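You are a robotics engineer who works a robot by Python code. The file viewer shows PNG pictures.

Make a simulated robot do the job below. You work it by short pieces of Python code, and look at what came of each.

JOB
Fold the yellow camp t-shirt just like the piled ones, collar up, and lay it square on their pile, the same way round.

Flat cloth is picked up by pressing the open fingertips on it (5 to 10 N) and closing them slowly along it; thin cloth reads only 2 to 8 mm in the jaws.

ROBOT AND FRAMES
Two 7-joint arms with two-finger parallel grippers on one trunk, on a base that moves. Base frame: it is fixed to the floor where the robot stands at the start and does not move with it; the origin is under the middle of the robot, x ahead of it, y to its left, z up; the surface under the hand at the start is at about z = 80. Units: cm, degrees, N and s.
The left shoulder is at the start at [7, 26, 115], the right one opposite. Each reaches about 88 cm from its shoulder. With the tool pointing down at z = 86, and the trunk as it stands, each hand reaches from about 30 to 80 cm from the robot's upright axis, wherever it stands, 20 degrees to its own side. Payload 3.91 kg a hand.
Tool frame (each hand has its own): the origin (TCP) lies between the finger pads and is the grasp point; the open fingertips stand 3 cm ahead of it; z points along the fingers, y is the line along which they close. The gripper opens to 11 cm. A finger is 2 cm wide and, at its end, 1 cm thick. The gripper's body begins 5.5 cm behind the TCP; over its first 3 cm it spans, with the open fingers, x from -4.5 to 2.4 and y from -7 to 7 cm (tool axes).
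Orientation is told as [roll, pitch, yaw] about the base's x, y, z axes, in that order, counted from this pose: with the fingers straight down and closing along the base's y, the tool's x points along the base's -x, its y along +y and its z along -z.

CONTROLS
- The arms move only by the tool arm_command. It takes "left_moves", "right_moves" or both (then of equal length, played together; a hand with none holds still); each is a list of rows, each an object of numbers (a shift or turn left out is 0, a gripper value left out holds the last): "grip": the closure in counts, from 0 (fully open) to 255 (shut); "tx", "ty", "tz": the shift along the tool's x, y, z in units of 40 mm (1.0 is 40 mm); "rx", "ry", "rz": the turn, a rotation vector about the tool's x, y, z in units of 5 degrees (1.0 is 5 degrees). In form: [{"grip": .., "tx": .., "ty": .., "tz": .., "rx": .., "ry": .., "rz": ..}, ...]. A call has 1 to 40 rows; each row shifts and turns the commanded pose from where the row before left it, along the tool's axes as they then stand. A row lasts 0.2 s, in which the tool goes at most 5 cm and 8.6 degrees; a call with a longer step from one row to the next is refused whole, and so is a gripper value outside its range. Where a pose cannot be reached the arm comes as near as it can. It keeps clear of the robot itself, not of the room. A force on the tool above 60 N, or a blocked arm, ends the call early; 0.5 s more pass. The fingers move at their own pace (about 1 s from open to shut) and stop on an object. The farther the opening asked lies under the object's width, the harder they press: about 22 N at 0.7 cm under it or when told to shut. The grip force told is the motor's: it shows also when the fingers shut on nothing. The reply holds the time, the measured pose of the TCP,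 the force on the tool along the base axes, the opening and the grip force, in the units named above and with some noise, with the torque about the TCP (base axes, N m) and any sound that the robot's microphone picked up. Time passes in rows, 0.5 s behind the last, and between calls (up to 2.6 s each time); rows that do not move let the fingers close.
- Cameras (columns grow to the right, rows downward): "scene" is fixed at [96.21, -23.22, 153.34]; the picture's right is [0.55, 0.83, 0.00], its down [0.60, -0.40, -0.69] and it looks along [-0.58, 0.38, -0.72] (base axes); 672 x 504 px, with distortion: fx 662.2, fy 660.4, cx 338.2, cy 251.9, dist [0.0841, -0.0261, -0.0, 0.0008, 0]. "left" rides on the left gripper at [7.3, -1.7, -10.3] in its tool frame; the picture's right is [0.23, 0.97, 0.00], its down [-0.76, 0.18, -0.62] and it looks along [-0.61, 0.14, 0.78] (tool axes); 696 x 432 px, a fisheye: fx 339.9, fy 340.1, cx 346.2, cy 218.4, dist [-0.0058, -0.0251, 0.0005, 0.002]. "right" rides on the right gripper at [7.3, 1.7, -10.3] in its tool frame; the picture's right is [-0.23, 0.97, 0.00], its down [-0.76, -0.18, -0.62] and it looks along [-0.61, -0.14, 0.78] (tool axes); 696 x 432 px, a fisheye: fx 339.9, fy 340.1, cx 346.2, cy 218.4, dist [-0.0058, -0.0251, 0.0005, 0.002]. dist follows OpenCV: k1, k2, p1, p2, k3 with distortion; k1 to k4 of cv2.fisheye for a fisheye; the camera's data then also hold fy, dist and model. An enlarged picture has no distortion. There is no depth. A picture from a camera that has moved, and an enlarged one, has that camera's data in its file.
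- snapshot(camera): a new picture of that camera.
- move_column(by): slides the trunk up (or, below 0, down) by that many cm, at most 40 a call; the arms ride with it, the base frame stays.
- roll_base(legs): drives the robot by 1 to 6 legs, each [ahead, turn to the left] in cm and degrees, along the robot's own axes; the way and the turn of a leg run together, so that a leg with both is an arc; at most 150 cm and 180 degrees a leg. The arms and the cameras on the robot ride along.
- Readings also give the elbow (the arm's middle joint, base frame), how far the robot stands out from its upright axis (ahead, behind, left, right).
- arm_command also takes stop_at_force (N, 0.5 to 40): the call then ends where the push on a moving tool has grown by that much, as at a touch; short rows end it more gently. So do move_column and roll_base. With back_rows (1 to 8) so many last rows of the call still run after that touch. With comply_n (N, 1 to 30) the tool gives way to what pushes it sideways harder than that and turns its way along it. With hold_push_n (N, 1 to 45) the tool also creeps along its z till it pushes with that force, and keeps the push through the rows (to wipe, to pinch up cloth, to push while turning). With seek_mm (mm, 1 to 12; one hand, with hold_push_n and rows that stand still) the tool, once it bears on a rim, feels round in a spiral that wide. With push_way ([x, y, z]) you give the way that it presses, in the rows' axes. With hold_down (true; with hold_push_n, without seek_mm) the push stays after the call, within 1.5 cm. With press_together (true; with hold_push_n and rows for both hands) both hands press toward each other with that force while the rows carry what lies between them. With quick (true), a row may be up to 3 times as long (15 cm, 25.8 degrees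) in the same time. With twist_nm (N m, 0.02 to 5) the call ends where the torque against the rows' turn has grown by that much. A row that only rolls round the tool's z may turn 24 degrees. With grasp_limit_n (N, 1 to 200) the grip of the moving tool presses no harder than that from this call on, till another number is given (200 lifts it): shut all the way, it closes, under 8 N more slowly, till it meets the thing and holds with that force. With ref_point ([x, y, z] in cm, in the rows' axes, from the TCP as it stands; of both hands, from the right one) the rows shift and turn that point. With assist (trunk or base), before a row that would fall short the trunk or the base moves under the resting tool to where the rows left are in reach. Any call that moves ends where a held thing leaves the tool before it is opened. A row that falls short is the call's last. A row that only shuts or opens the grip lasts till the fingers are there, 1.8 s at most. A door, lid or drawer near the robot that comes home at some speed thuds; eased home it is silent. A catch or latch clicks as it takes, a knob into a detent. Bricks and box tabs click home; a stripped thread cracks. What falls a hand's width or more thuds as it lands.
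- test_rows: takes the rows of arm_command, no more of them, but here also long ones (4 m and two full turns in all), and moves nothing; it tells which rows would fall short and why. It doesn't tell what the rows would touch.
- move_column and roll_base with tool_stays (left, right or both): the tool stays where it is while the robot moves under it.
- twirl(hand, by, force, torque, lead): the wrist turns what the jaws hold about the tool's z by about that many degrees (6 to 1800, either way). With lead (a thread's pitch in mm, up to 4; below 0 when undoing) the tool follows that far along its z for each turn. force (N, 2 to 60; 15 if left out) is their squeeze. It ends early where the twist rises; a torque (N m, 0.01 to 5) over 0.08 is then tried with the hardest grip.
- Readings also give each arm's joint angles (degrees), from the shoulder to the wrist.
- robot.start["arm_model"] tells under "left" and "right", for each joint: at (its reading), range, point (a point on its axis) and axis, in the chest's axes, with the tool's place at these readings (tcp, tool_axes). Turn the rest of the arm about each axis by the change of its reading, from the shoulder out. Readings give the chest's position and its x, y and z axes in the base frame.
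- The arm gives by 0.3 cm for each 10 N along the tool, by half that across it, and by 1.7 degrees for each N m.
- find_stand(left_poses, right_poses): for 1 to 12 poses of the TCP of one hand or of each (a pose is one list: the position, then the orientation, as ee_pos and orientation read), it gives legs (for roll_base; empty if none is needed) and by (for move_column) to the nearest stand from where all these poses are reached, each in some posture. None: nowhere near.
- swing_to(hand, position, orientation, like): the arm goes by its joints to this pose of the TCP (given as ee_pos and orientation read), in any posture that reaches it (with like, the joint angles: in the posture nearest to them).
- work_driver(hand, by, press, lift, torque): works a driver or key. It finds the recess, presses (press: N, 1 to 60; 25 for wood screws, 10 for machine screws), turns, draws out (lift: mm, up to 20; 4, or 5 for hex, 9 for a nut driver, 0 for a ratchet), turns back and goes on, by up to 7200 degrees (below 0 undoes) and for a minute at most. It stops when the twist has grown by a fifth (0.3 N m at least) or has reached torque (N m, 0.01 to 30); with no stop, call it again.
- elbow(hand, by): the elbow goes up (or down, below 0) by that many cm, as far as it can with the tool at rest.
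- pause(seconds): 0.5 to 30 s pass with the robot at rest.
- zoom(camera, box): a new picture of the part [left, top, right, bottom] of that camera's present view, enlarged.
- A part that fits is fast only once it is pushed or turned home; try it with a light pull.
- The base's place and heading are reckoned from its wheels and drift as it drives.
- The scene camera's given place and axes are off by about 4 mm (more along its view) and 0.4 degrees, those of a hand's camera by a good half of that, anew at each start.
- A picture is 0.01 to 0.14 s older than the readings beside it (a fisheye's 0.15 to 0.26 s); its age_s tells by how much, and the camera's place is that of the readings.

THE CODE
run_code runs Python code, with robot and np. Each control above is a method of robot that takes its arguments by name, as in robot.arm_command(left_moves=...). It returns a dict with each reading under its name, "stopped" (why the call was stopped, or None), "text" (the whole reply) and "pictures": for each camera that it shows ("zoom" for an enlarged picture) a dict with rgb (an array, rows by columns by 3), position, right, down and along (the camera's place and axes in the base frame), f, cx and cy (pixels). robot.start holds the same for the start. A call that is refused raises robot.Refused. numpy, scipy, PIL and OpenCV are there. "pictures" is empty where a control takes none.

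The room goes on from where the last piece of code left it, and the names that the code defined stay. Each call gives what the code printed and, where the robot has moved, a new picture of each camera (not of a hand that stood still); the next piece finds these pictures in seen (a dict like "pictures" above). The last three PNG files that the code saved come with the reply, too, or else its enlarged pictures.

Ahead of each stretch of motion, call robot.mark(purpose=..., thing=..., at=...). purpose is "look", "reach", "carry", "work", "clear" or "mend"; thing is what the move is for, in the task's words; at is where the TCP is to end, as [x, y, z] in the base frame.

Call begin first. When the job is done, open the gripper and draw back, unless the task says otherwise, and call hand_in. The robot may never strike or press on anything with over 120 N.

Request:
begin()

```text
The code runs in /workdir/runs/start0.
time: 0.0
left_ee_pos: [49.86, 36.41, 108.63]
left_orientation: [0.0, 0.0, 0.0]
left_ft_force: [0.0, 0.0, 0.0]
left_torque: [0.0, 0.0, 0.0]
left_gripper_width: 11.01
left_finger_force: 0.0
left_joint angles: [140.6, 39.3, -133.7, 102.9, -74.8, 34.3, 143.4]
left_elbow: [28.2, 48.2, 137.31]
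right_ee_pos: [37.89, -7.78, 114.56]
right_orientation: [0.0, 0.0, 0.0]
right_ft_force: [0.0, 0.0, 0.0]
right_torque: [0.0, 0.0, 0.0]
right_gripper_width: 11.01
right_finger_force: 0.1
right_joint angles: [158.3, 7.5, -127.0, 119.1, -33.4, 48.0, -156.1]
right_elbow: [22.7, -28.5, 149.4]
trunk travel left (down, up): [-66.0, 28.0]
robot x, y, heading: [0.05, -0.08, 0.3]
stands out: [55.0, 28.0, 57.0, 36.0]
chest position: [0.02, 0.01, 114.95]
chest axes: [[1.0, 0.0, -0.0001], [0.0, 1.0, -0.0001], [0.0001, 0.0001, 1.0]]
at 0 s; pictures: scene, right, left
```

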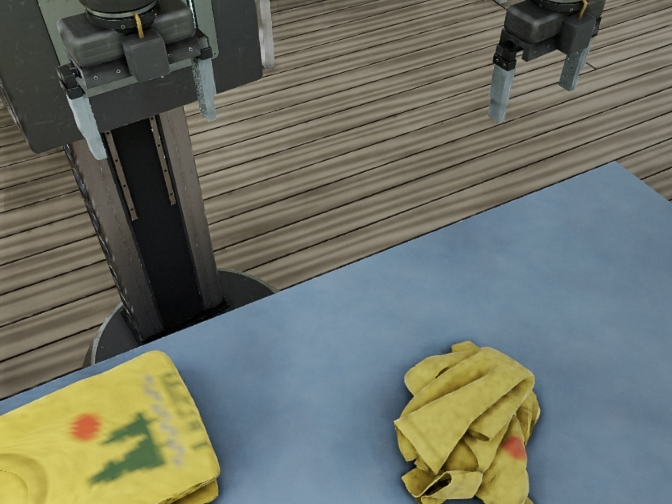

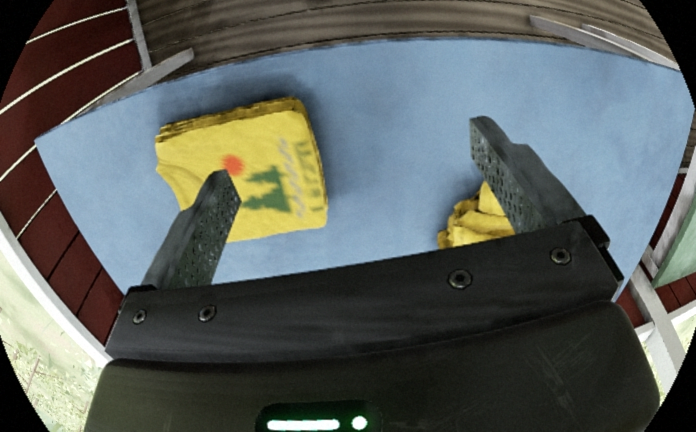

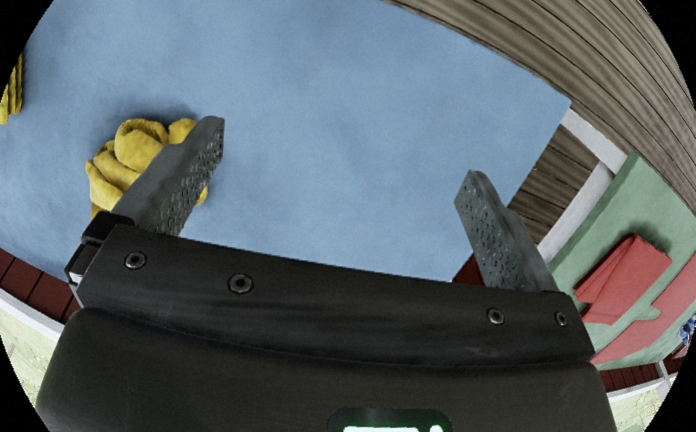

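```python
print(robot.start.keys())
for k,v in robot.start['pictures'].items():
    print(k,{a:b for a,b in v.items() if a!='rgb'})
print(robot.start['arm_model'])
from PIL import Image
z1=robot.zoom(camera='scene',box=[0,320,260,504])
z2=robot.zoom(camera='scene',box=[340,310,600,504])
z3=robot.zoom(camera='right',box=[130,70,370,260])
for z in (z1,z2,z3):
    print({a:(b if a!='rgb' else b.shape) for a,b in z['pictures']['zoom'].items()})
```

```text
dict_keys(['stopped', 'text', 'time', 'left_ee_pos', 'left_orientation', 'left_ft_force', 'left_torque', 'left_gripper_width', 'left_finger_force', 'left_joint angles', 'left_elbow', 'right_ee_pos', 'right_orientation', 'right_ft_force', 'right_torque', 'right_gripper_width', 'right_finger_force', 'right_joint angles', 'right_elbow', 'trunk travel left (down, up)', 'robot x, y, heading', 'stands out', 'chest position', 'chest axes', 'pictures', 'arm_model'])
scene {'position': array([ 96.21, -23.22, 153.34]), 'right': array([0.5532, 0.833 , 0.    ]), 'down': array([ 0.6   , -0.3985, -0.6936]), 'along': array([-0.5778,  0.3837, -0.7203]), 'f': 662.2, 'cx': 338.2, 'cy': 251.9, 'fy': 660.4, 'dist': array([ 0.0841, -0.0261, -0.    ,  0.0008,  0.    ]), 'model': 'radial', 'age_s': 0.057}
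right {'position': array([ 30.57,  -6.11, 124.89]), 'right': array([ 2.260e-01,  9.742e-01, -1.000e-04]), 'down': array([ 0.762 , -0.1767,  0.623 ]), 'along': array([ 0.6068, -0.1408, -0.7823]), 'f': 339.9, 'cx': 346.2, 'cy': 218.4, 'fy': 340.1, 'dist': array([-0.0058, -0.0251,  0.0005,  0.002 ]), 'model': 'fisheye', 'age_s': 0.154}
left {'position': array([ 42.6 ,  34.73, 118.91]), 'right': array([-0.2275,  0.9738, -0.    ]), 'down': array([0.7611, 0.1778, 0.6237]), 'along': array([ 0.6074,  0.1419, -0.7816]), 'f': 339.9, 'cx': 346.2, 'cy': 218.4, 'fy': 340.1, 'dist': array([-0.0058, -0.0251,  0.0005,  0.002 ]), 'model': 'fisheye', 'age_s': 0.196}
{'left': {'at': [140.57, 39.26, -133.68, 102.91, -74.78, 34.29, 143.42], 'range': [[-66.0, 170.0], [-23.0, 147.0], [-147.0, 147.0], [2.0, 144.0], [-84.0, 84.0], [-115.0, 115.0], [-172.0, 172.0]], 'point': [[6.98, 18.76, 0.01], [6.98, 26.0, 0.01], [12.57, 33.18, 6.8], [28.14, 48.21, 22.38], [46.3, 33.79, 19.11], [49.81, 36.39, 12.71], [49.81, 36.39, 7.21]], 'axis': [[0.0, -1.0, -0.0001], [-0.7725, -0.0001, 0.635], [-0.4917, -0.6327, -0.5982], [0.2811, 0.5349, -0.7968], [-0.6634, -0.4917, -0.5641], [-0.5953, 0.8035, -0.0002], [-0.0008, -0.0003, 1.0]], 'slides': [False, False, False, False, False, False, False], 'tcp': [49.83, 36.39, -6.29], 'tool_axes': [[-1.0, 0.0007, -0.0008], [0.0007, 1.0, 0.0003], [0.0008, 0.0003, -1.0]]}, 'right': {'at': [158.27, 7.47, -127.03, 119.11, -33.4, 48.03, -156.08], 'range': [[-66.0, 170.0], [-23.0, 147.0], [-147.0, 147.0], [2.0, 144.0], [-84.0, 84.0], [-115.0, 115.0], [-172.0, 172.0]], 'point': [[6.98, -18.79, 0.01], [6.98, -26.03, 0.01], [11.15, -27.51, 10.46], [22.72, -28.5, 34.47], [32.6, -10.14, 23.81], [37.87, -7.8, 18.62], [37.87, -7.8, 13.12]], 'axis': [[0.0, -1.0, -0.0001], [0.929, 0.0, -0.3701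], [0.367, -0.1302, 0.9211], [-0.7126, 0.5971, 0.3683], [0.6115, 0.2713, 0.7432], [-0.4056, 0.914, 0.0], [-0.0003, -0.0001, -1.0]], 'slides': [False, False, False, False, False, False, False], 'tcp': [37.86, -7.81, -0.38], 'tool_axes': [[-1.0, -0.0001, 0.0003], [-0.0001, 1.0, -0.0001], [-0.0003, -0.0001, -1.0]]}}
{'position': array([ 96.21, -23.22, 153.34]), 'right': array([0.5532, 0.833 , 0.    ]), 'down': array([ 0.6   , -0.3985, -0.6936]), 'along': array([-0.5778,  0.3837, -0.7203]), 'f': 1748.2, 'cx': 876.1, 'cy': -156.3, 'age_s': 0.057, 'rgb': (506, 672, 3)}
{'position': array([ 96.21, -23.22, 153.34]), 'right': array([0.5532, 0.833 , 0.    ]), 'down': array([ 0.6   , -0.3985, -0.6936]), 'along': array([-0.5778,  0.3837, -0.7203]), 'f': 1734.2, 'cx': -4.5, 'cy': -149.9, 'age_s': 0.057, 'rgb': (506, 672, 3)}
{'position': array([ 30.57,  -6.11, 124.89]), 'right': array([ 2.260e-01,  9.742e-01, -1.000e-04]), 'down': array([ 0.762 , -0.1767,  0.623 ]), 'along': array([ 0.6068, -0.1408, -0.7823]), 'f': 779.7, 'cx': 637.4, 'cy': 510.2, 'age_s': 0.154, 'rgb': (696, 696, 3)}
at 0 s; pictures: 002_zoom.png, 003_zoom.png, 004_zoom.png
```

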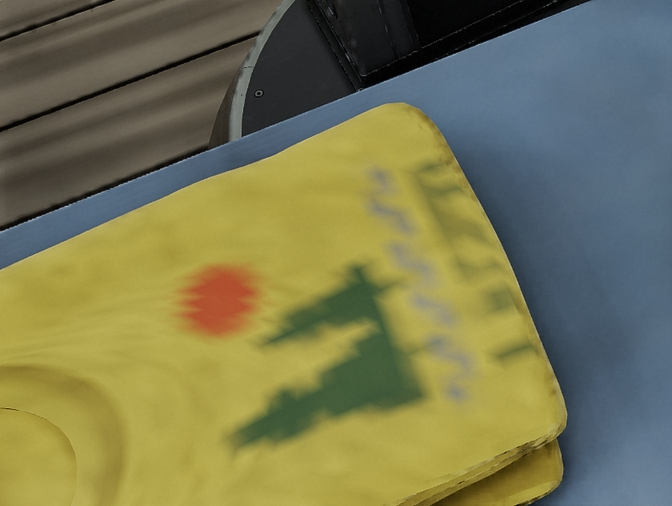

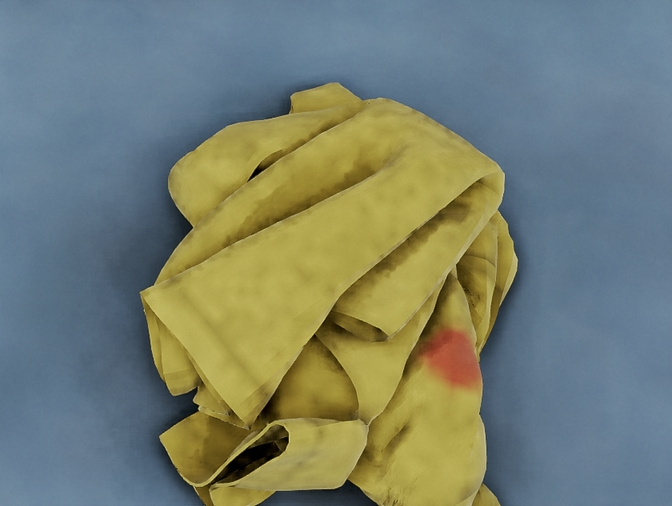

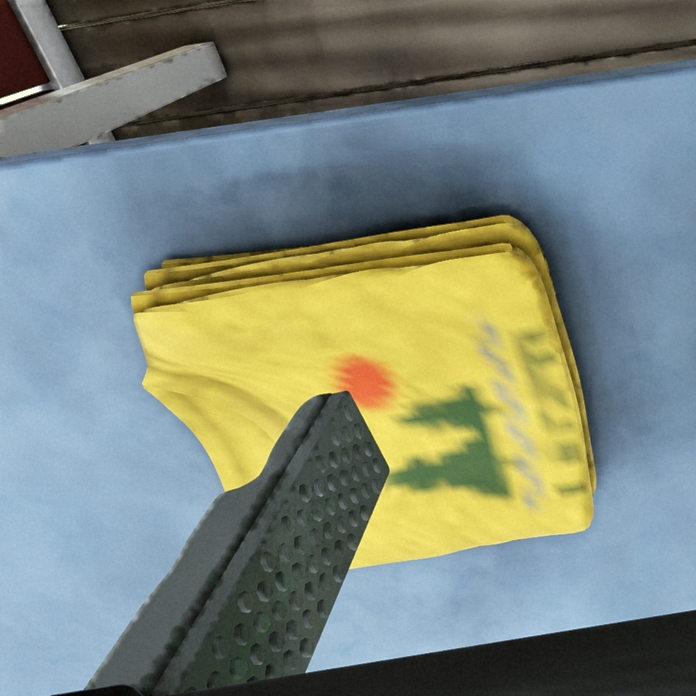

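```python
import cv2, numpy as np
from PIL import Image, ImageDraw
from scipy.spatial.transform import Rotation as Rot
np.set_printoptions(precision=2,suppress=True,linewidth=150)
def proj(cam,P):
    P=np.asarray(P,float); d=P-cam['position']
    x=d@cam['right']; y=d@cam['down']; z=d@cam['along']
    f=cam['f']; fy=cam.get('fy',f); m=cam.get('model')
    if m=='fisheye':
        r=np.hypot(x,y); th=np.arctan2(r,z); k=cam['dist']
        td=th*(1+k[0]*th**2+k[1]*th**4+k[2]*th**6+k[3]*th**8)
        s=td/np.maximum(r,1e-9); u=f*x*s+cam['cx']; v=fy*y*s+cam['cy']
        bad=th>1.45
    else:
        zz=np.where(z>1e-3,z,1e-3); a=x/zz; b=y/zz; bad=z<1e-3
        if m=='radial':
            k1,k2,p1,p2,k3=cam['dist']; r2=a*a+b*b; bad=bad|(r2>1.2)
            s=1+k1*r2+k2*r2**2+k3*r2**3
            a,b=a*s+2*p1*a*b+p2*(r2+2*a*a), b*s+p1*(r2+2*b*b)+2*p2*a*b
        u=f*a+cam['cx']; v=fy*b+cam['cy']
    u=np.where(bad,-1e4,u); v=np.where(bad,-1e4,v)
    return np.stack([u,v],-1)
def ray(cam,uv):
    u,v=uv; f=cam['f']; fy=cam.get('fy',f); m=cam.get('model')
    a=(u-cam['cx'])/f; b=(v-cam['cy'])/fy
    if m=='fisheye':
        td=np.hypot(a,b); th=td; k=cam['dist']
        for _ in range(30): th=td/(1+k[0]*th**2+k[1]*th**4+k[2]*th**6+k[3]*th**8)
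        d=np.array([a/max(td,1e-9)*np.sin(th),b/max(td,1e-9)*np.sin(th),np.cos(th)])
    else:
        if m=='radial':
            p=cv2.undistortPoints(np.array([[[a,b]]],float),np.eye(3),np.array(cam['dist'],float))[0,0]; a,b=p
        d=np.array([a,b,1.])
    w=d[0]*cam['right']+d[1]*cam['down']+d[2]*cam['along']
    return w/np.linalg.norm(w)
def hit(cam,uv,z=80.):
    r=ray(cam,uv); o=cam['position']; return o+r*(z-o[2])/r[2]
def tri(*obs):
    A=np.zeros((3,3)); b=np.zeros(3); L=[]
    for cam,uv in obs:
        r=ray(cam,uv); M=np.eye(3)-np.outer(r,r); A+=M; b+=M@cam['position']; L.append((M,cam['position']))
    p=np.linalg.solve(A,b); return p,[round(float(np.linalg.norm(M@(p-o))),2) for M,o in L]
def ortho(cam,xr=(20,110),yr=(-70,90),z=80.,s=6,grid=10,name=None):
    # picture: right = +y, down = +x  (as seen from the far side of the table)
    xs=np.arange(xr[0],xr[1],1/s); ys=np.arange(yr[0],yr[1],1/s)
    Y,X=np.meshgrid(ys,xs); P=np.stack([X,Y,np.full_like(X,z)],-1)
    uv=proj(cam,P).astype(np.float32)
    im=cv2.remap(np.ascontiguousarray(cam['rgb']),uv[...,0],uv[...,1],cv2.INTER_CUBIC)
    if grid:
        ov=im.copy()
        for x in range(int(np.ceil(xr[0]/grid)*grid),int(xr[1]),grid):
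            r=int(round((x-xr[0])*s)); cv2.line(ov,(0,r),(im.shape[1],r),(255,255,255),1)
        for y in range(int(np.ceil(yr[0]/grid)*grid),int(yr[1]),grid):
            c=int(round((y-yr[0])*s)); cv2.line(ov,(c,0),(c,im.shape[0]),(255,255,255),1)
        im=cv2.addWeighted(im,0.7,ov,0.3,0)
        for x in range(int(np.ceil(xr[0]/grid)*grid),int(xr[1]),grid):
            r=int(round((x-xr[0])*s)); cv2.putText(im,'x%d'%x,(2,r-2),0,0.4,(255,0,255),1)
        for y in range(int(np.ceil(yr[0]/grid)*grid),int(yr[1]),grid):
            c=int(round((y-yr[0])*s)); cv2.putText(im,'y%d'%y,(c+2,11),0,0.4,(255,0,255),1)
    if name: Image.fromarray(im).save(name)
    return im
S0=robot.start['pictures']
for k in S0: ortho(S0[k],name='o_%s.png'%k,xr=(15,115),yr=(-75,95))
```

```text
at 0 s; pictures: o_scene.png, o_right.png, o_left.png
```

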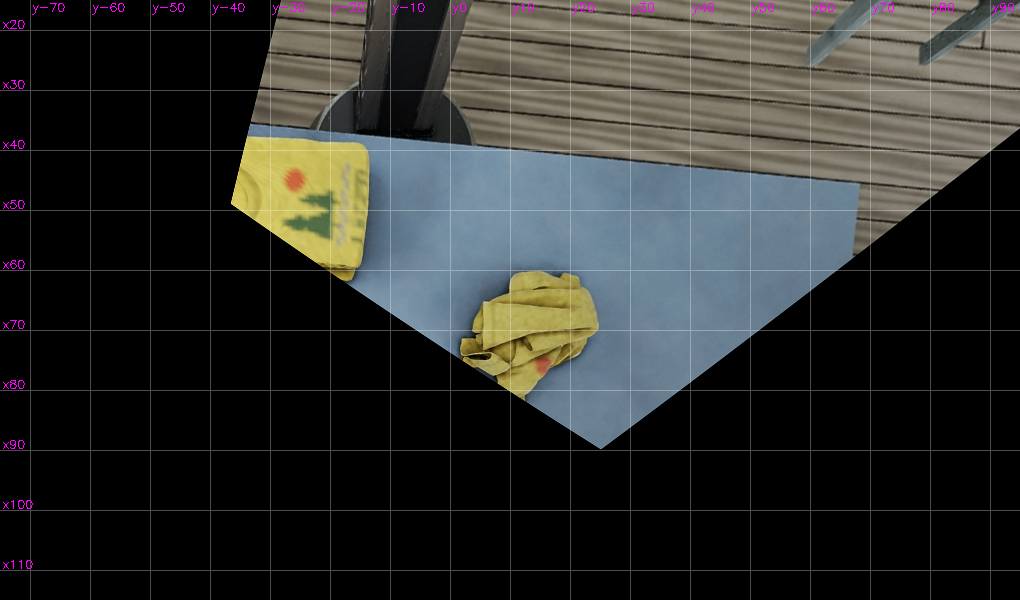

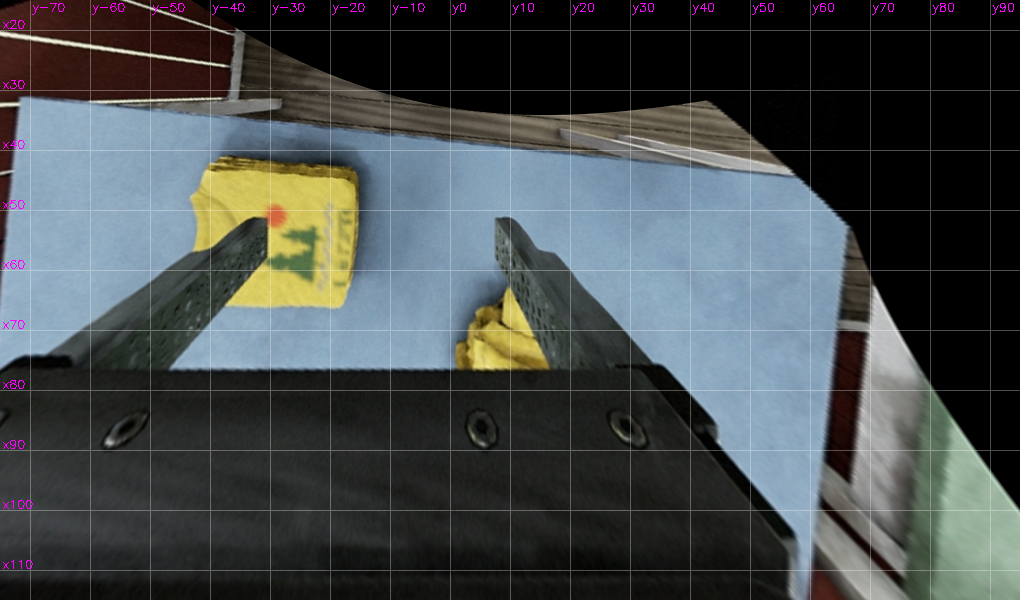

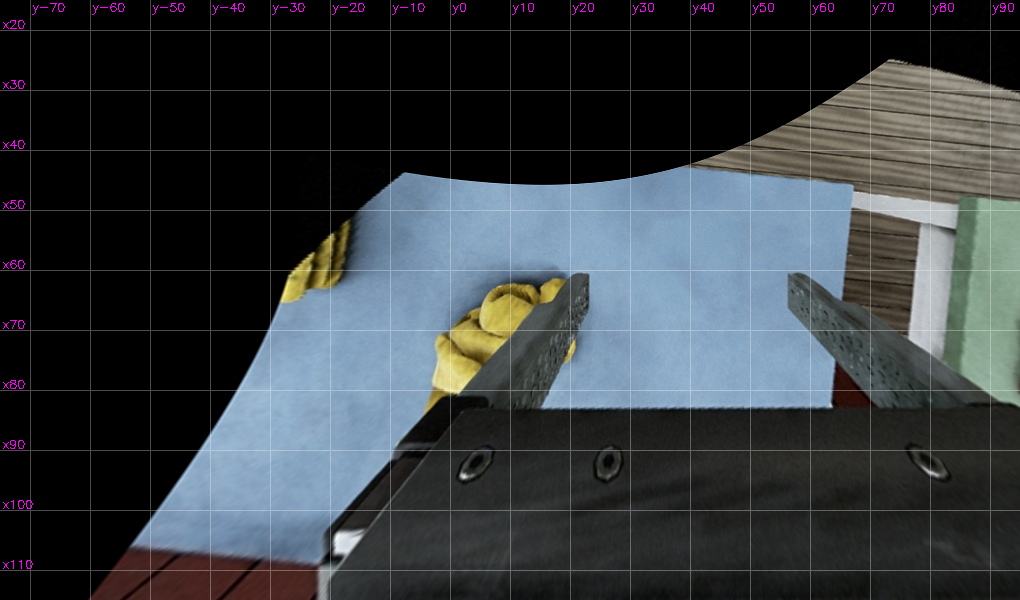

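```python
def zoom(camn,box,name=None):
    z=robot.zoom(camera=camn,box=list(box))['pictures']['zoom']
    if name: Image.fromarray(z['rgb']).save(name)
    return z
print(tri((S0['scene'],(85,427)),(S0['right'],(232,163))))
za=zoom('right',[145,100,235,190],'a.png')
zb=zoom('right',[250,85,340,175],'b.png')
zc=zoom('left',[0,40,70,140],'c.png')
```

```text
(array([ 48.39, -26.09,  85.14]), [0.33, 0.33])
at 0 s; pictures: a.png, b.png, c.png
```

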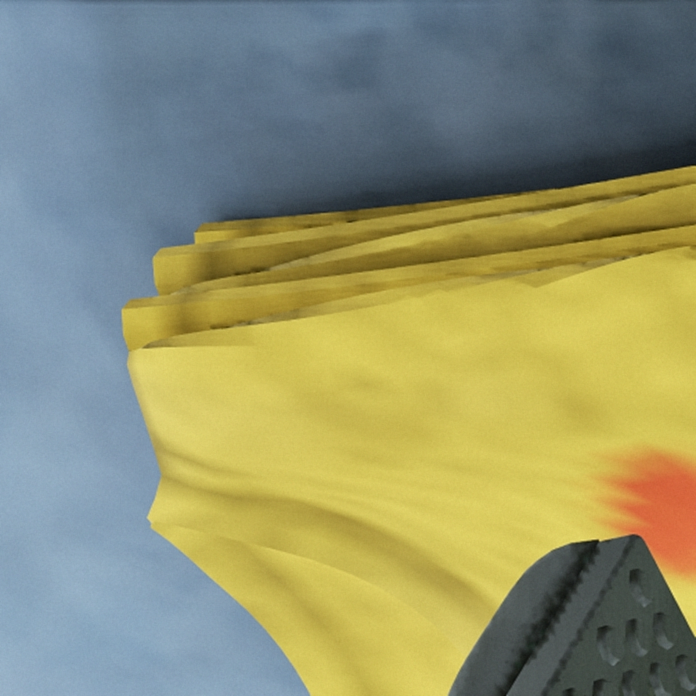

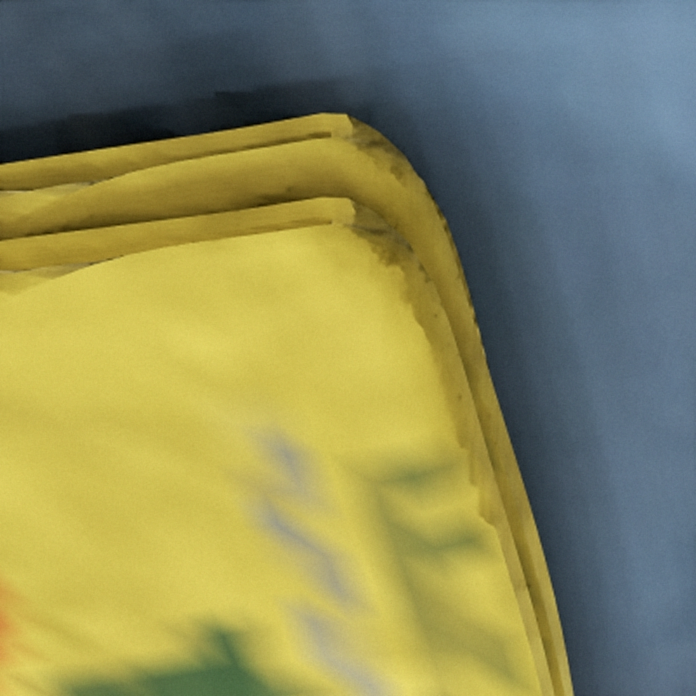

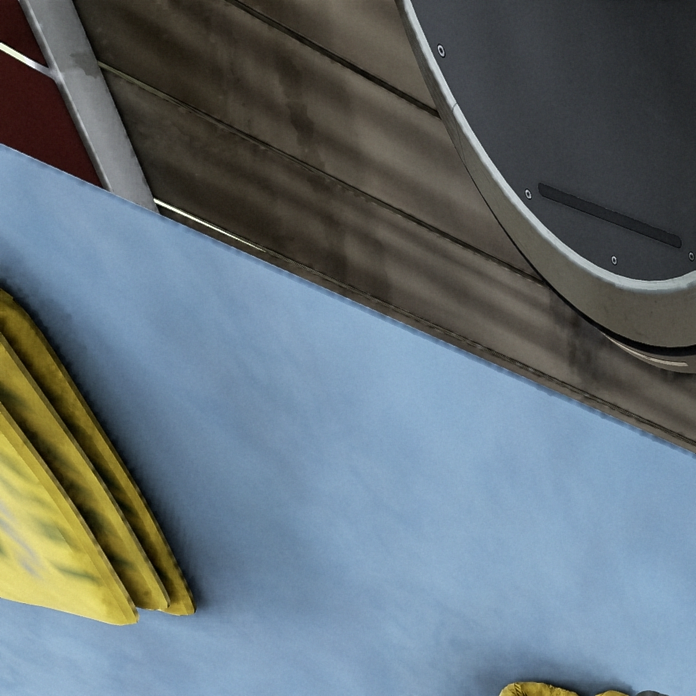

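```python
zd=zoom('scene',[120,420,232,504],'a.png')
ze=zoom('left',[70,100,230,240],'b.png')
zf=zoom('right',[425,165,535,265],'c.png')
```

```text
at 0 s; pictures: a.png, b.png, c.png
```

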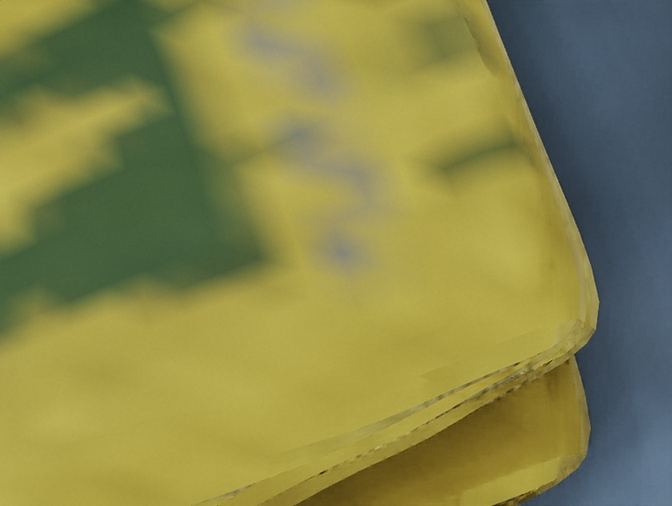

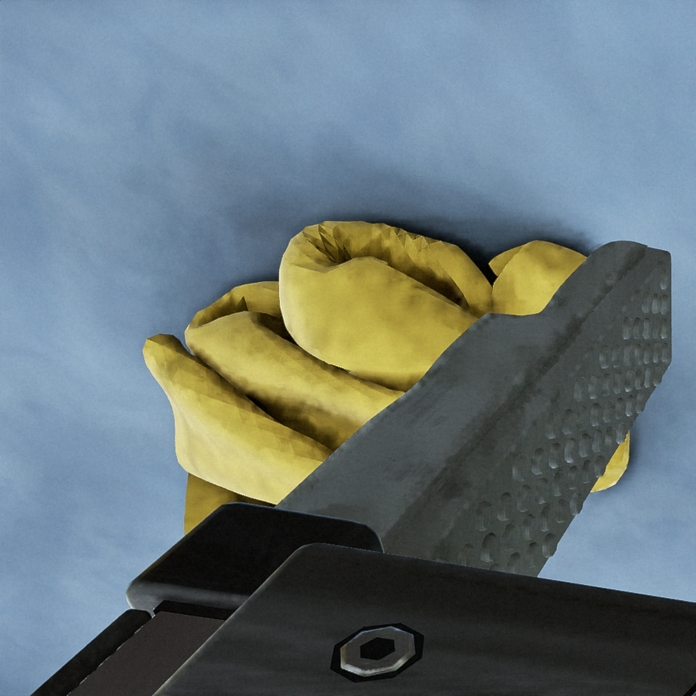

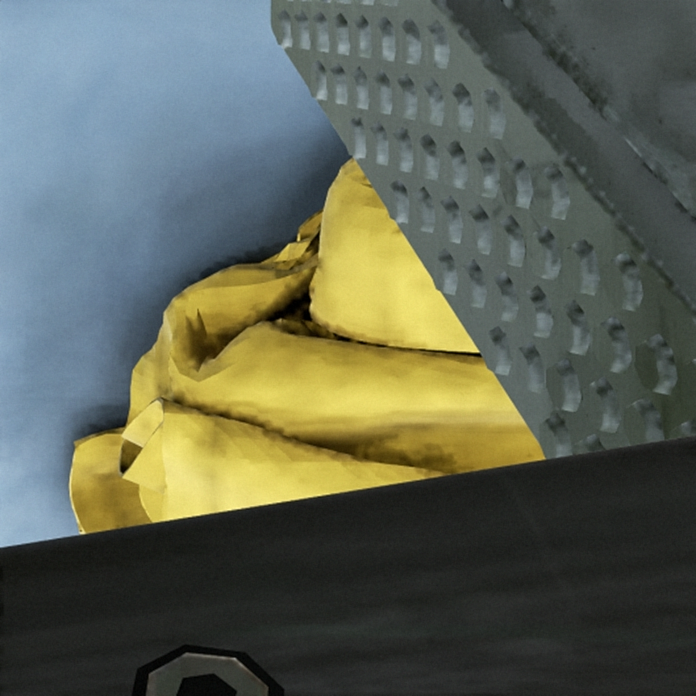

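```python
zp=zoom('right',[140,80,345,260])
zs=zoom('scene',[0,335,230,504])
a=ortho(zp,xr=(35,70),yr=(-48,-8),z=85.1,s=20,grid=5,name='a.png')
b=ortho(zs,xr=(35,70),yr=(-48,-8),z=85.1,s=20,grid=5,name='b.png')
print(hit(S0['scene'],(615,161)),hit(S0['left'],(570,100)),hit(S0['right'],(36,140)))
print(tri((S0['scene'],(615,161)),(S0['left'],(570,100))))
```

```text
[45.68 68.17 80.  ] [45.75 66.86 80.  ] [ 31.47 -70.75  80.  ]
(array([45.91, 67.13, 80.32]), [0.45, 0.45])
at 0 s; pictures: a.png, b.png
```

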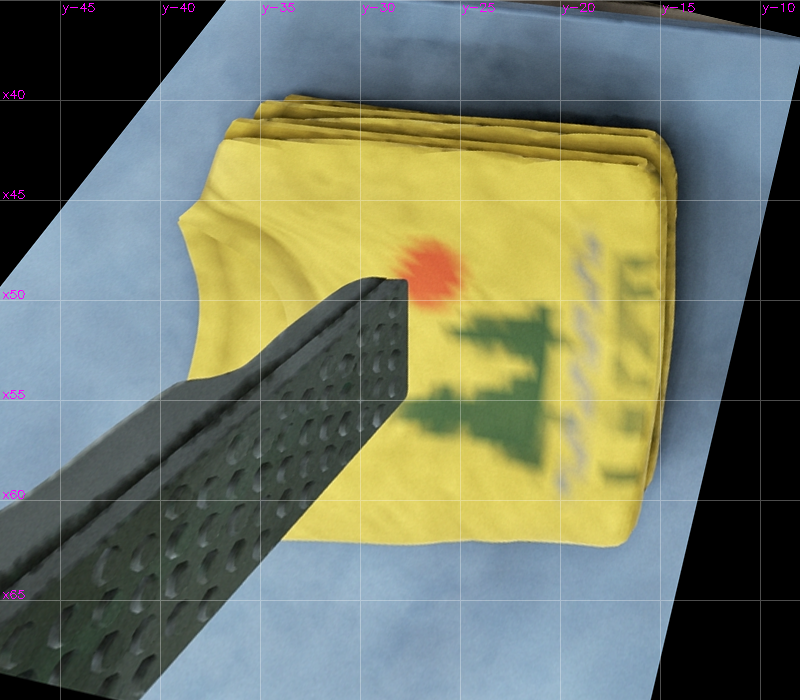

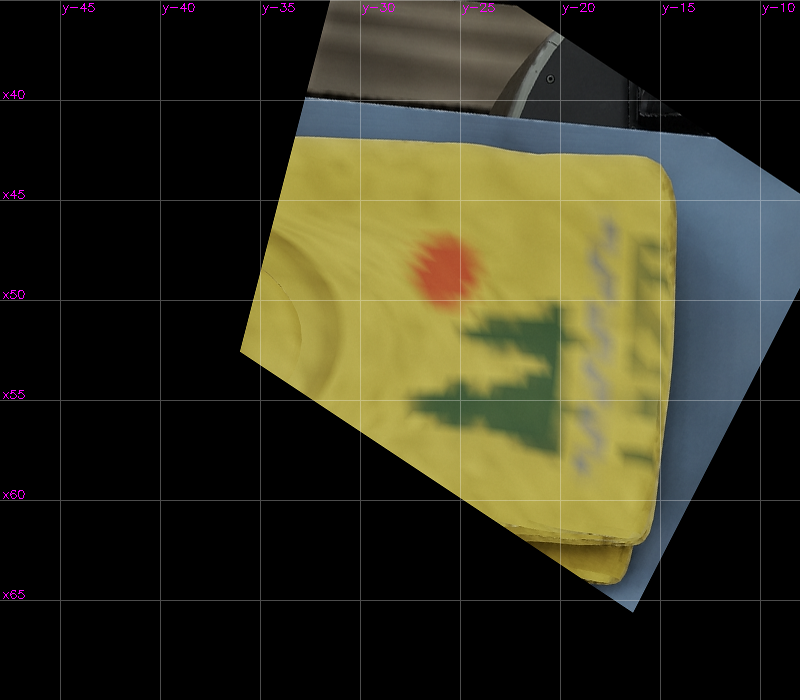

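```python
zs1=zoom('scene',[385,400,497,504],'a.png')
zs2=zoom('scene',[440,335,552,440],'b.png')
zh=z2['pictures']['zoom']
print('band corner',tri((zh,(142,291)),(zf,(160,400))),tri((zh,(142,291)),(ze,(147,338))))
print('tube corner',tri((zh,(160,436)),(zf,(75,440))))
R0=np.diag([-1.,1.,-1.])
def RM(rpy): return Rot.from_euler('xyz',rpy,degrees=True).as_matrix()@R0
def RPY(R): return Rot.from_matrix(R@R0.T).as_euler('xyz',degrees=True)
class St: pass
st=St(); st.r=robot.start; st.grip={'left':0,'right':0}
def upd(r,show=True):
    st.r=r
    if show:
        print('t',r['time'],'stopped:',r['stopped'])
        for h in ('left','right'):
            if h+'_ee_pos' in r:
                print(' ',h,np.array(r[h+'_ee_pos']),np.array(r[h+'_orientation']),'F',np.array(r[h+'_ft_force']),'w',r[h+'_gripper_width'],'gf',r[h+'_finger_force'],'q',np.round(r[h+'_joint angles']).astype(int))
        for l in r['text'].split('\n'):
            if any(k in l.lower() for k in ('sound','short','heard','note','warn')): print('  !',l)
    return r
def pose(h): return np.array(st.r[h+'_ee_pos'],float),RM(st.r[h+'_orientation'])
def G(w): return float(np.clip(round(255*(1-w/11.)),0,255))
from scipy.spatial.transform import Slerp
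from scipy.interpolate import PchipInterpolator, CubicSpline
def to_rows(h,Ps,Rs,gs=None,start=None):
    p,R=start if start is not None else pose(h); rows=[]
    for i,(P,Q) in enumerate(zip(Ps,Rs)):
        t=R.T@(P-p)/4.; rv=np.degrees(Rot.from_matrix(R.T@Q).as_rotvec())/5.
        row=dict(tx=float(t[0]),ty=float(t[1]),tz=float(t[2]),rx=float(rv[0]),ry=float(rv[1]),rz=float(rv[2]))
        if gs is not None and gs[i] is not None: row['grip']=float(gs[i])
        rows.append(row); p,R=np.array(P),Q
    return rows
def ease(n,a=0.25):
    t=(np.arange(n)+0.5)/n; v=np.minimum(1,np.minimum(t,1-t)/a+0.15); s=np.cumsum(v); return s/s[-1]
def curve(h,wps,knots=None,start=None):
    p,R=start if start is not None else pose(h); Ps=[p]; Rs=[R]
    for w in wps:
        Ps.append(np.array(w[0],float)); o=w[1] if len(w)>1 else None
        Rs.append(Rs[-1] if o is None else (o if np.shape(o)==(3,3) else RM(o)))
    d=np.array([max(np.linalg.norm(Ps[i+1]-Ps[i]),np.degrees(Rot.from_matrix(Rs[i].T@Rs[i+1]).magnitude())*0.5,1e-3) for i in range(len(Ps)-1)])
    return np.array(Ps),Rs,d
def plan(left=None,right=None,v=3.5,n=None,gl=None,gr=None,a=0.25,starts={}):
    W={k:w for k,w in (('left',left),('right',right)) if w is not None}
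    C={k:curve(k,w,start=starts.get(k)) for k,w in W.items()}
    ds=[c[2] for c in C.values()]
    same=len(set(len(d) for d in ds))==1
    D={k:(np.max(ds,0) if same else C[k][2]) for k in C}
    L=max(d.sum() for d in D.values())
    n0=n or max(2,int(np.ceil(L/v*1.25)))
    for n_ in range(n0,400):
        s=ease(n_,a); out={}; ok=True
        for k,(Ps,Rs,_) in C.items():
            u=np.r_[0,np.cumsum(D[k])]; u/=u[-1]
            P=PchipInterpolator(u,Ps,axis=0)(s); Q=Slerp(u,Rot.from_matrix(np.array(Rs)))(np.clip(s,0,1)).as_matrix()
            g=gl if k=='left' else gr
            gs=None if g is None else ([g]*n_ if np.isscalar(g) else [g[0] if x>=g[1] else None for x in s])
            rows=to_rows(k,P,Q,gs,start=starts.get(k)); out[k+'_moves']=rows
            for r in rows:
                if np.linalg.norm([r['tx'],r['ty'],r['tz']])*4>4.9 or np.linalg.norm([r['rx'],r['ry'],r['rz']])*5>8.4: ok=False
        if ok: return out
def test(mv):
    n=len(next(iter(mv.values())))
    if n>40:
        print('long plan',n); mv={k:v[:40] for k,v in mv.items()}
    r=robot.test_rows(**mv); print(r['text']); return r
def run(mv,show=True,**kw):
    n=len(next(iter(mv.values())))
    for i in range(0,n,40):
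        r=upd(robot.arm_command(**{k:v[i:i+40] for k,v in mv.items()},**kw),show)
        if r['stopped']: break
    return r
mv=plan(left=[([63,22,106],[0,0,0])],right=[([62,-2,106],[0,0,0])]); print(len(mv['left_moves'])); test(mv)
```

```text
band corner (array([67.14,  3.45, 84.46]), [0.4, 0.4]) (array([67.24,  3.34, 85.32]), [0.32, 0.32])
tube corner (array([71.63,  1.43, 80.66]), [0.31, 0.31])
10
right hand would fall short: row 8, 9, 10 (row 8: joint 3, 7 at its end (1 is at the shoulder); short by 0.8 cm and 0.0 degrees; another posture of the arm reaches the last pose; with assist the robot looks for a place from which the rows are in reach)
at 0 s; pictures: scene, a.png, b.png
```

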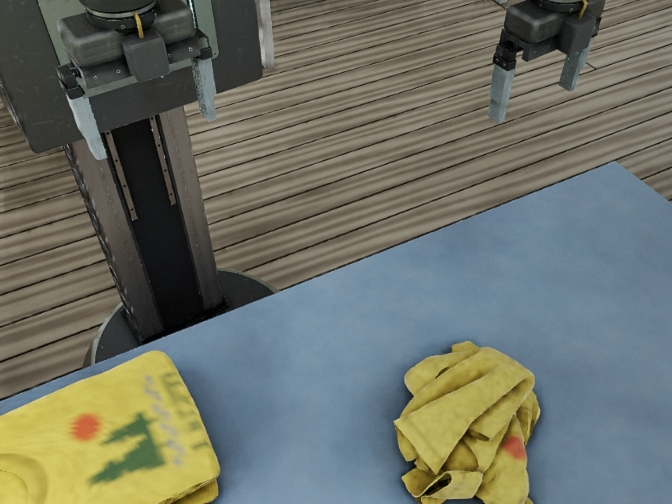

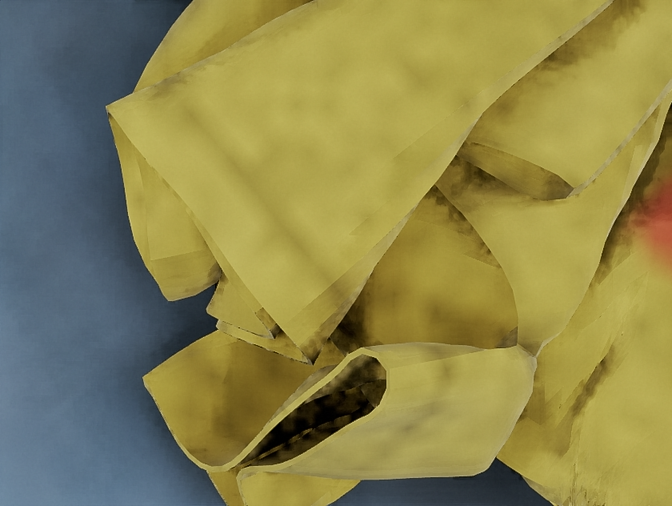

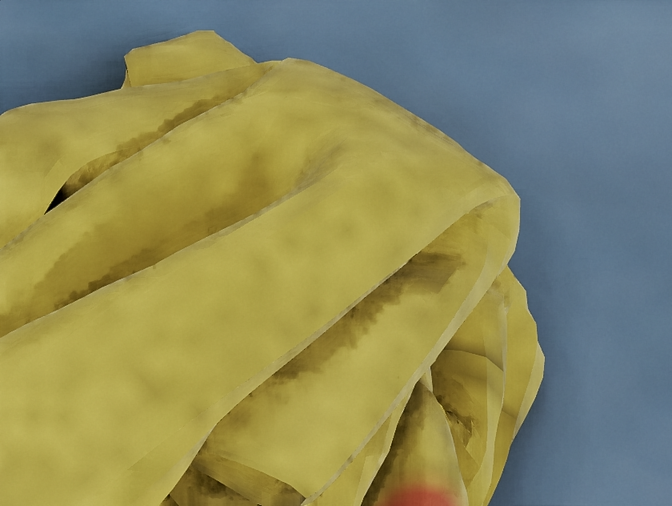

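```python
AM=robot.start['arm_model']
def fk(h,q,chest=None,full=False):
    m=AM[h]; R=np.eye(3); t=np.zeros(3); pts=[]; axs=[]
    for i in range(7):
        a=np.array(m['axis'][i]); a=a/np.linalg.norm(a); p=np.array(m['point'][i])
        pts.append(R@p+t); axs.append(R@a)
        Ri=Rot.from_rotvec(a*np.radians(q[i]-m['at'][i])).as_matrix()
        t=t+R@(p-Ri@p); R=R@Ri
    P=R@np.array(m['tcp'])+t; Q=R@np.array(m['tool_axes']).T
    cp,cR=chest if chest is not None else (np.array(st.r['chest position']),np.array(st.r['chest axes']).T)
    if full: return cR@P+cp,cR@Q,np.array([cR@x+cp for x in pts]),np.array([cR@x for x in axs])
    return cR@P+cp,cR@Q
def ik(h,P,Q,q0,chest=None,it=60):
    q=np.array(q0,float); rg=np.array(AM[h]['range']); mid=rg.mean(1); half=(rg[:,1]-rg[:,0])/2
    for _ in range(it):
        p,R,pts,axs=fk(h,q,chest,True)
        e=np.r_[P-p,20*Rot.from_matrix(Q@R.T).as_rotvec()]
        J=np.array([np.r_[np.cross(a,p-x),20*a] for a,x in zip(axs,pts)]).T
        Ji=J.T@np.linalg.inv(J@J.T+1.0*np.eye(6)); dq=Ji@e
        u=(q-mid)/half; dq+= (np.eye(7)-np.linalg.pinv(J)@J)@(-0.15*u**7)
        dq=np.degrees(dq); dq*=min(1,15/max(np.abs(dq).max(),1e-9)); q=np.clip(q+dq,rg[:,0],rg[:,1])
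    p,R=fk(h,q,chest); return q,np.linalg.norm(P-p),np.degrees(Rot.from_matrix(Q@R.T).magnitude())
for yaw in (0,-10,-20,-30):
    mv=plan(left=[([63,21,107],[0,0,-15])],right=[([60,-5,107],[0,0,yaw])]); print(yaw,len(mv['left_moves'])); test(mv)
    print(ik('right',np.array([60,-5,107.]),RM([0,0,yaw]),st.r['right_joint angles']))
```

```text
0 9
right hand would fall short: row 8, 9 (row 8: joint 3, 7 at its end (1 is at the shoulder); short by 2.5 cm and 0.0 degrees; another posture of the arm reaches the last pose; with assist the robot looks for a place from which the rows are in reach)
(array([ 134.41,  -10.5 , -147.  ,   74.95,  -26.07,   57.47, -172.  ]), np.float64(3.0342342622459246), np.float64(2.797635922965008))
-10 9
every row is in reach
(array([ 132.95,   -9.37, -146.71,   73.72,  -34.06,   56.5 , -169.55]), np.float64(2.7338652901757026e-11), np.float64(3.947756360458745e-11))
-20 9
every row is in reach
(array([ 131.37,   -8.3 , -142.42,   72.27,  -42.11,   55.27, -164.67]), np.float64(9.184700921555716e-11), np.float64(1.4393920993017956e-10))
-30 9
every row is in reach
(array([ 129.71,   -7.42, -138.32,   70.6 ,  -49.58,   53.77, -159.49]), np.float64(5.4812817771110754e-09), np.float64(9.190414100962571e-09))
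at 0 s; pictures: scene
```

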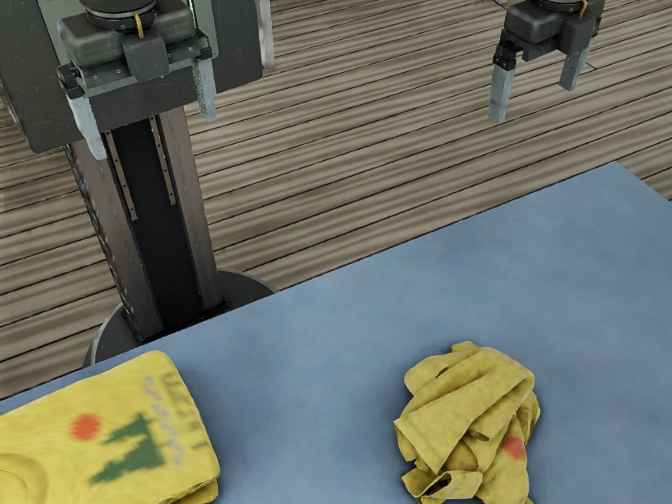

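```python
robot.mark(purpose='reach',thing='yellow camp t-shirt',at=[61,-6,106])
mv=plan(left=[([68,24,107],[0,0,-40])],right=[([61,-6,106],[0,0,-12])]); 
r=robot.test_rows(**mv); print(r['text'])
if 'every row' in r['text']: r=run(mv)
```

```text
every row is in reach
t 2.5 stopped: None
  left [ 67.85  23.93 107.01] [  0.   -0.3 -40.2] F [-0.1  0.2 -0.3] w 11.01 gf 0.0 q [ 117    1 -146   40  -77   59   82]
  right [ 61.    -5.96 105.99] [ -0.2   0.  -12.2] F [ 0.   0.  -0.1] w 11.01 gf 0.0 q [ 130   -8 -145   71  -39   56 -172]
at 3 s; pictures: scene, right, left
```

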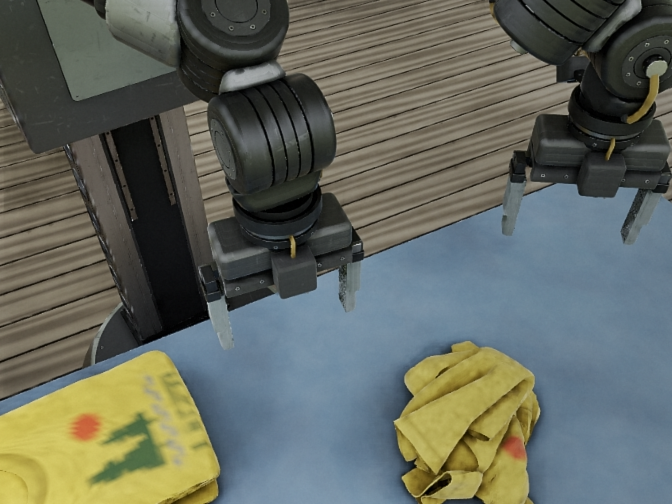

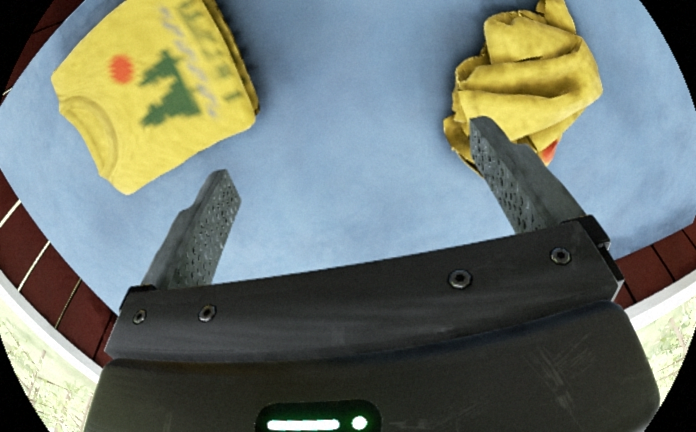

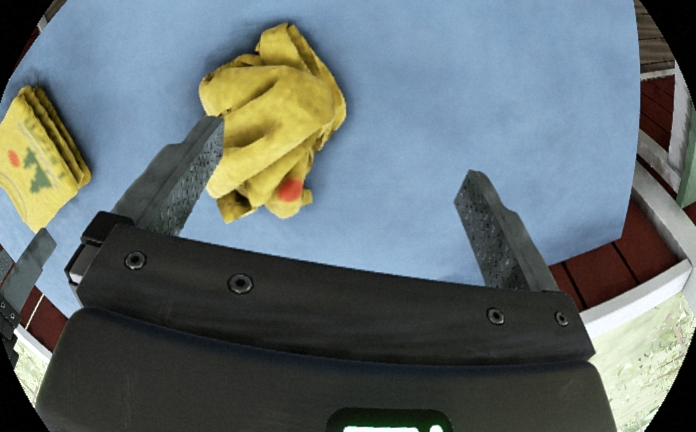

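```python
S1=dict(seen)
zl=zoom('left',[180,15,370,230],'a.png')
zr=zoom('right',[430,0,620,190],'b.png')
zp1=zoom('right',[40,0,270,200])
ortho(zp1,xr=(35,70),yr=(-48,-8),z=85.1,s=20,grid=5,name='c.png');
```

```text
at 3 s; pictures: a.png, b.png, c.png
```

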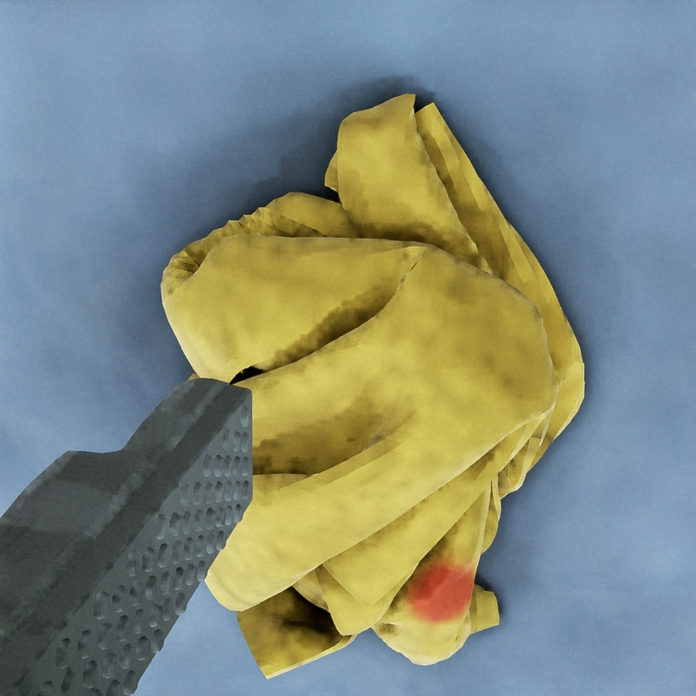

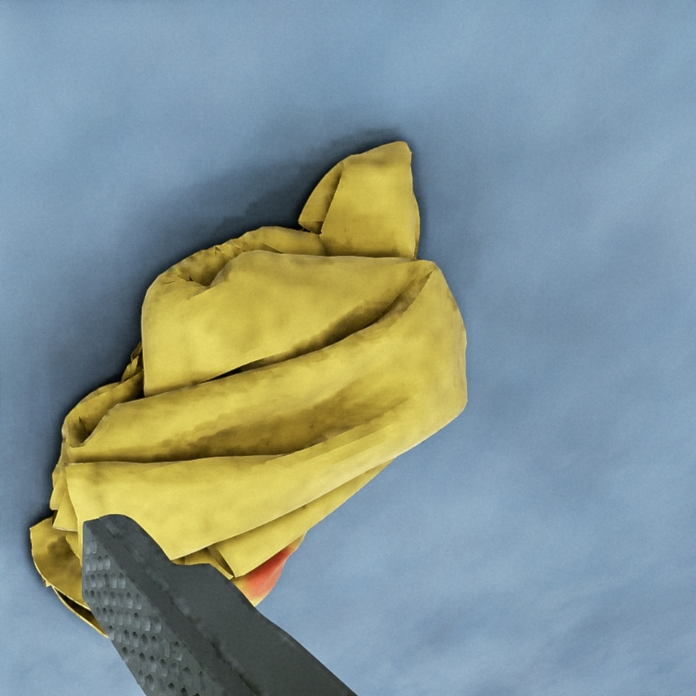

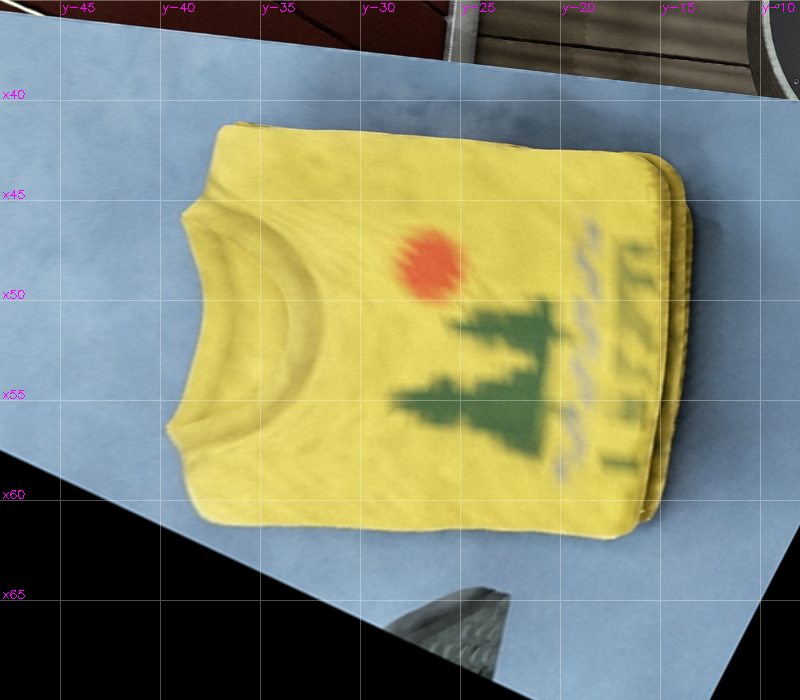

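```python
print('C1',tri((zs1,(107,105)),(zr,(68,464))))
print('C2',tri((zs1,(310,362)),(zl,(232,610))))
print('sun',tri((zh,(452,358)),(zl,(442,592))))
print('tube corner',tri((zs1,(145,378)),(zr,(31,528))))
print('pleat',tri((zh,(388,338)),(zr,(233,577)),(zl,(368,603))))
print('tip60',tri((zr,(406,142)),(zl,(414,95)),(zs2,(213,32))))
print('hole',tri((zs2,(55,203)),(zl,(243,375))))
zr2=zoom('right',[435,70,515,150],'a.png')
zl2=zoom('left',[200,150,320,230],'b.png')
ortho(zh,xr=(55,85),yr=(-5,28),z=85,s=22,grid=5,name='c.png');
```

```text
C1 (array([67.21,  3.5 , 84.75]), [0.18, 0.18])
C2 (array([74.5 ,  3.14, 85.3 ]), [0.52, 0.52])
sun (array([77.37, 12.22, 85.87]), [0.14, 0.14])
tube corner (array([71.67,  1.45, 80.8 ]), [0.26, 0.26])
pleat (array([75.68,  9.72, 87.21]), [0.27, 0.24, 0.06])
tip60 (array([61.62, 20.47, 80.86]), [0.25, 0.13, 0.34])
hole (array([65.85, 10.97, 86.02]), [0.06, 0.06])
at 3 s; pictures: a.png, b.png, c.png
```

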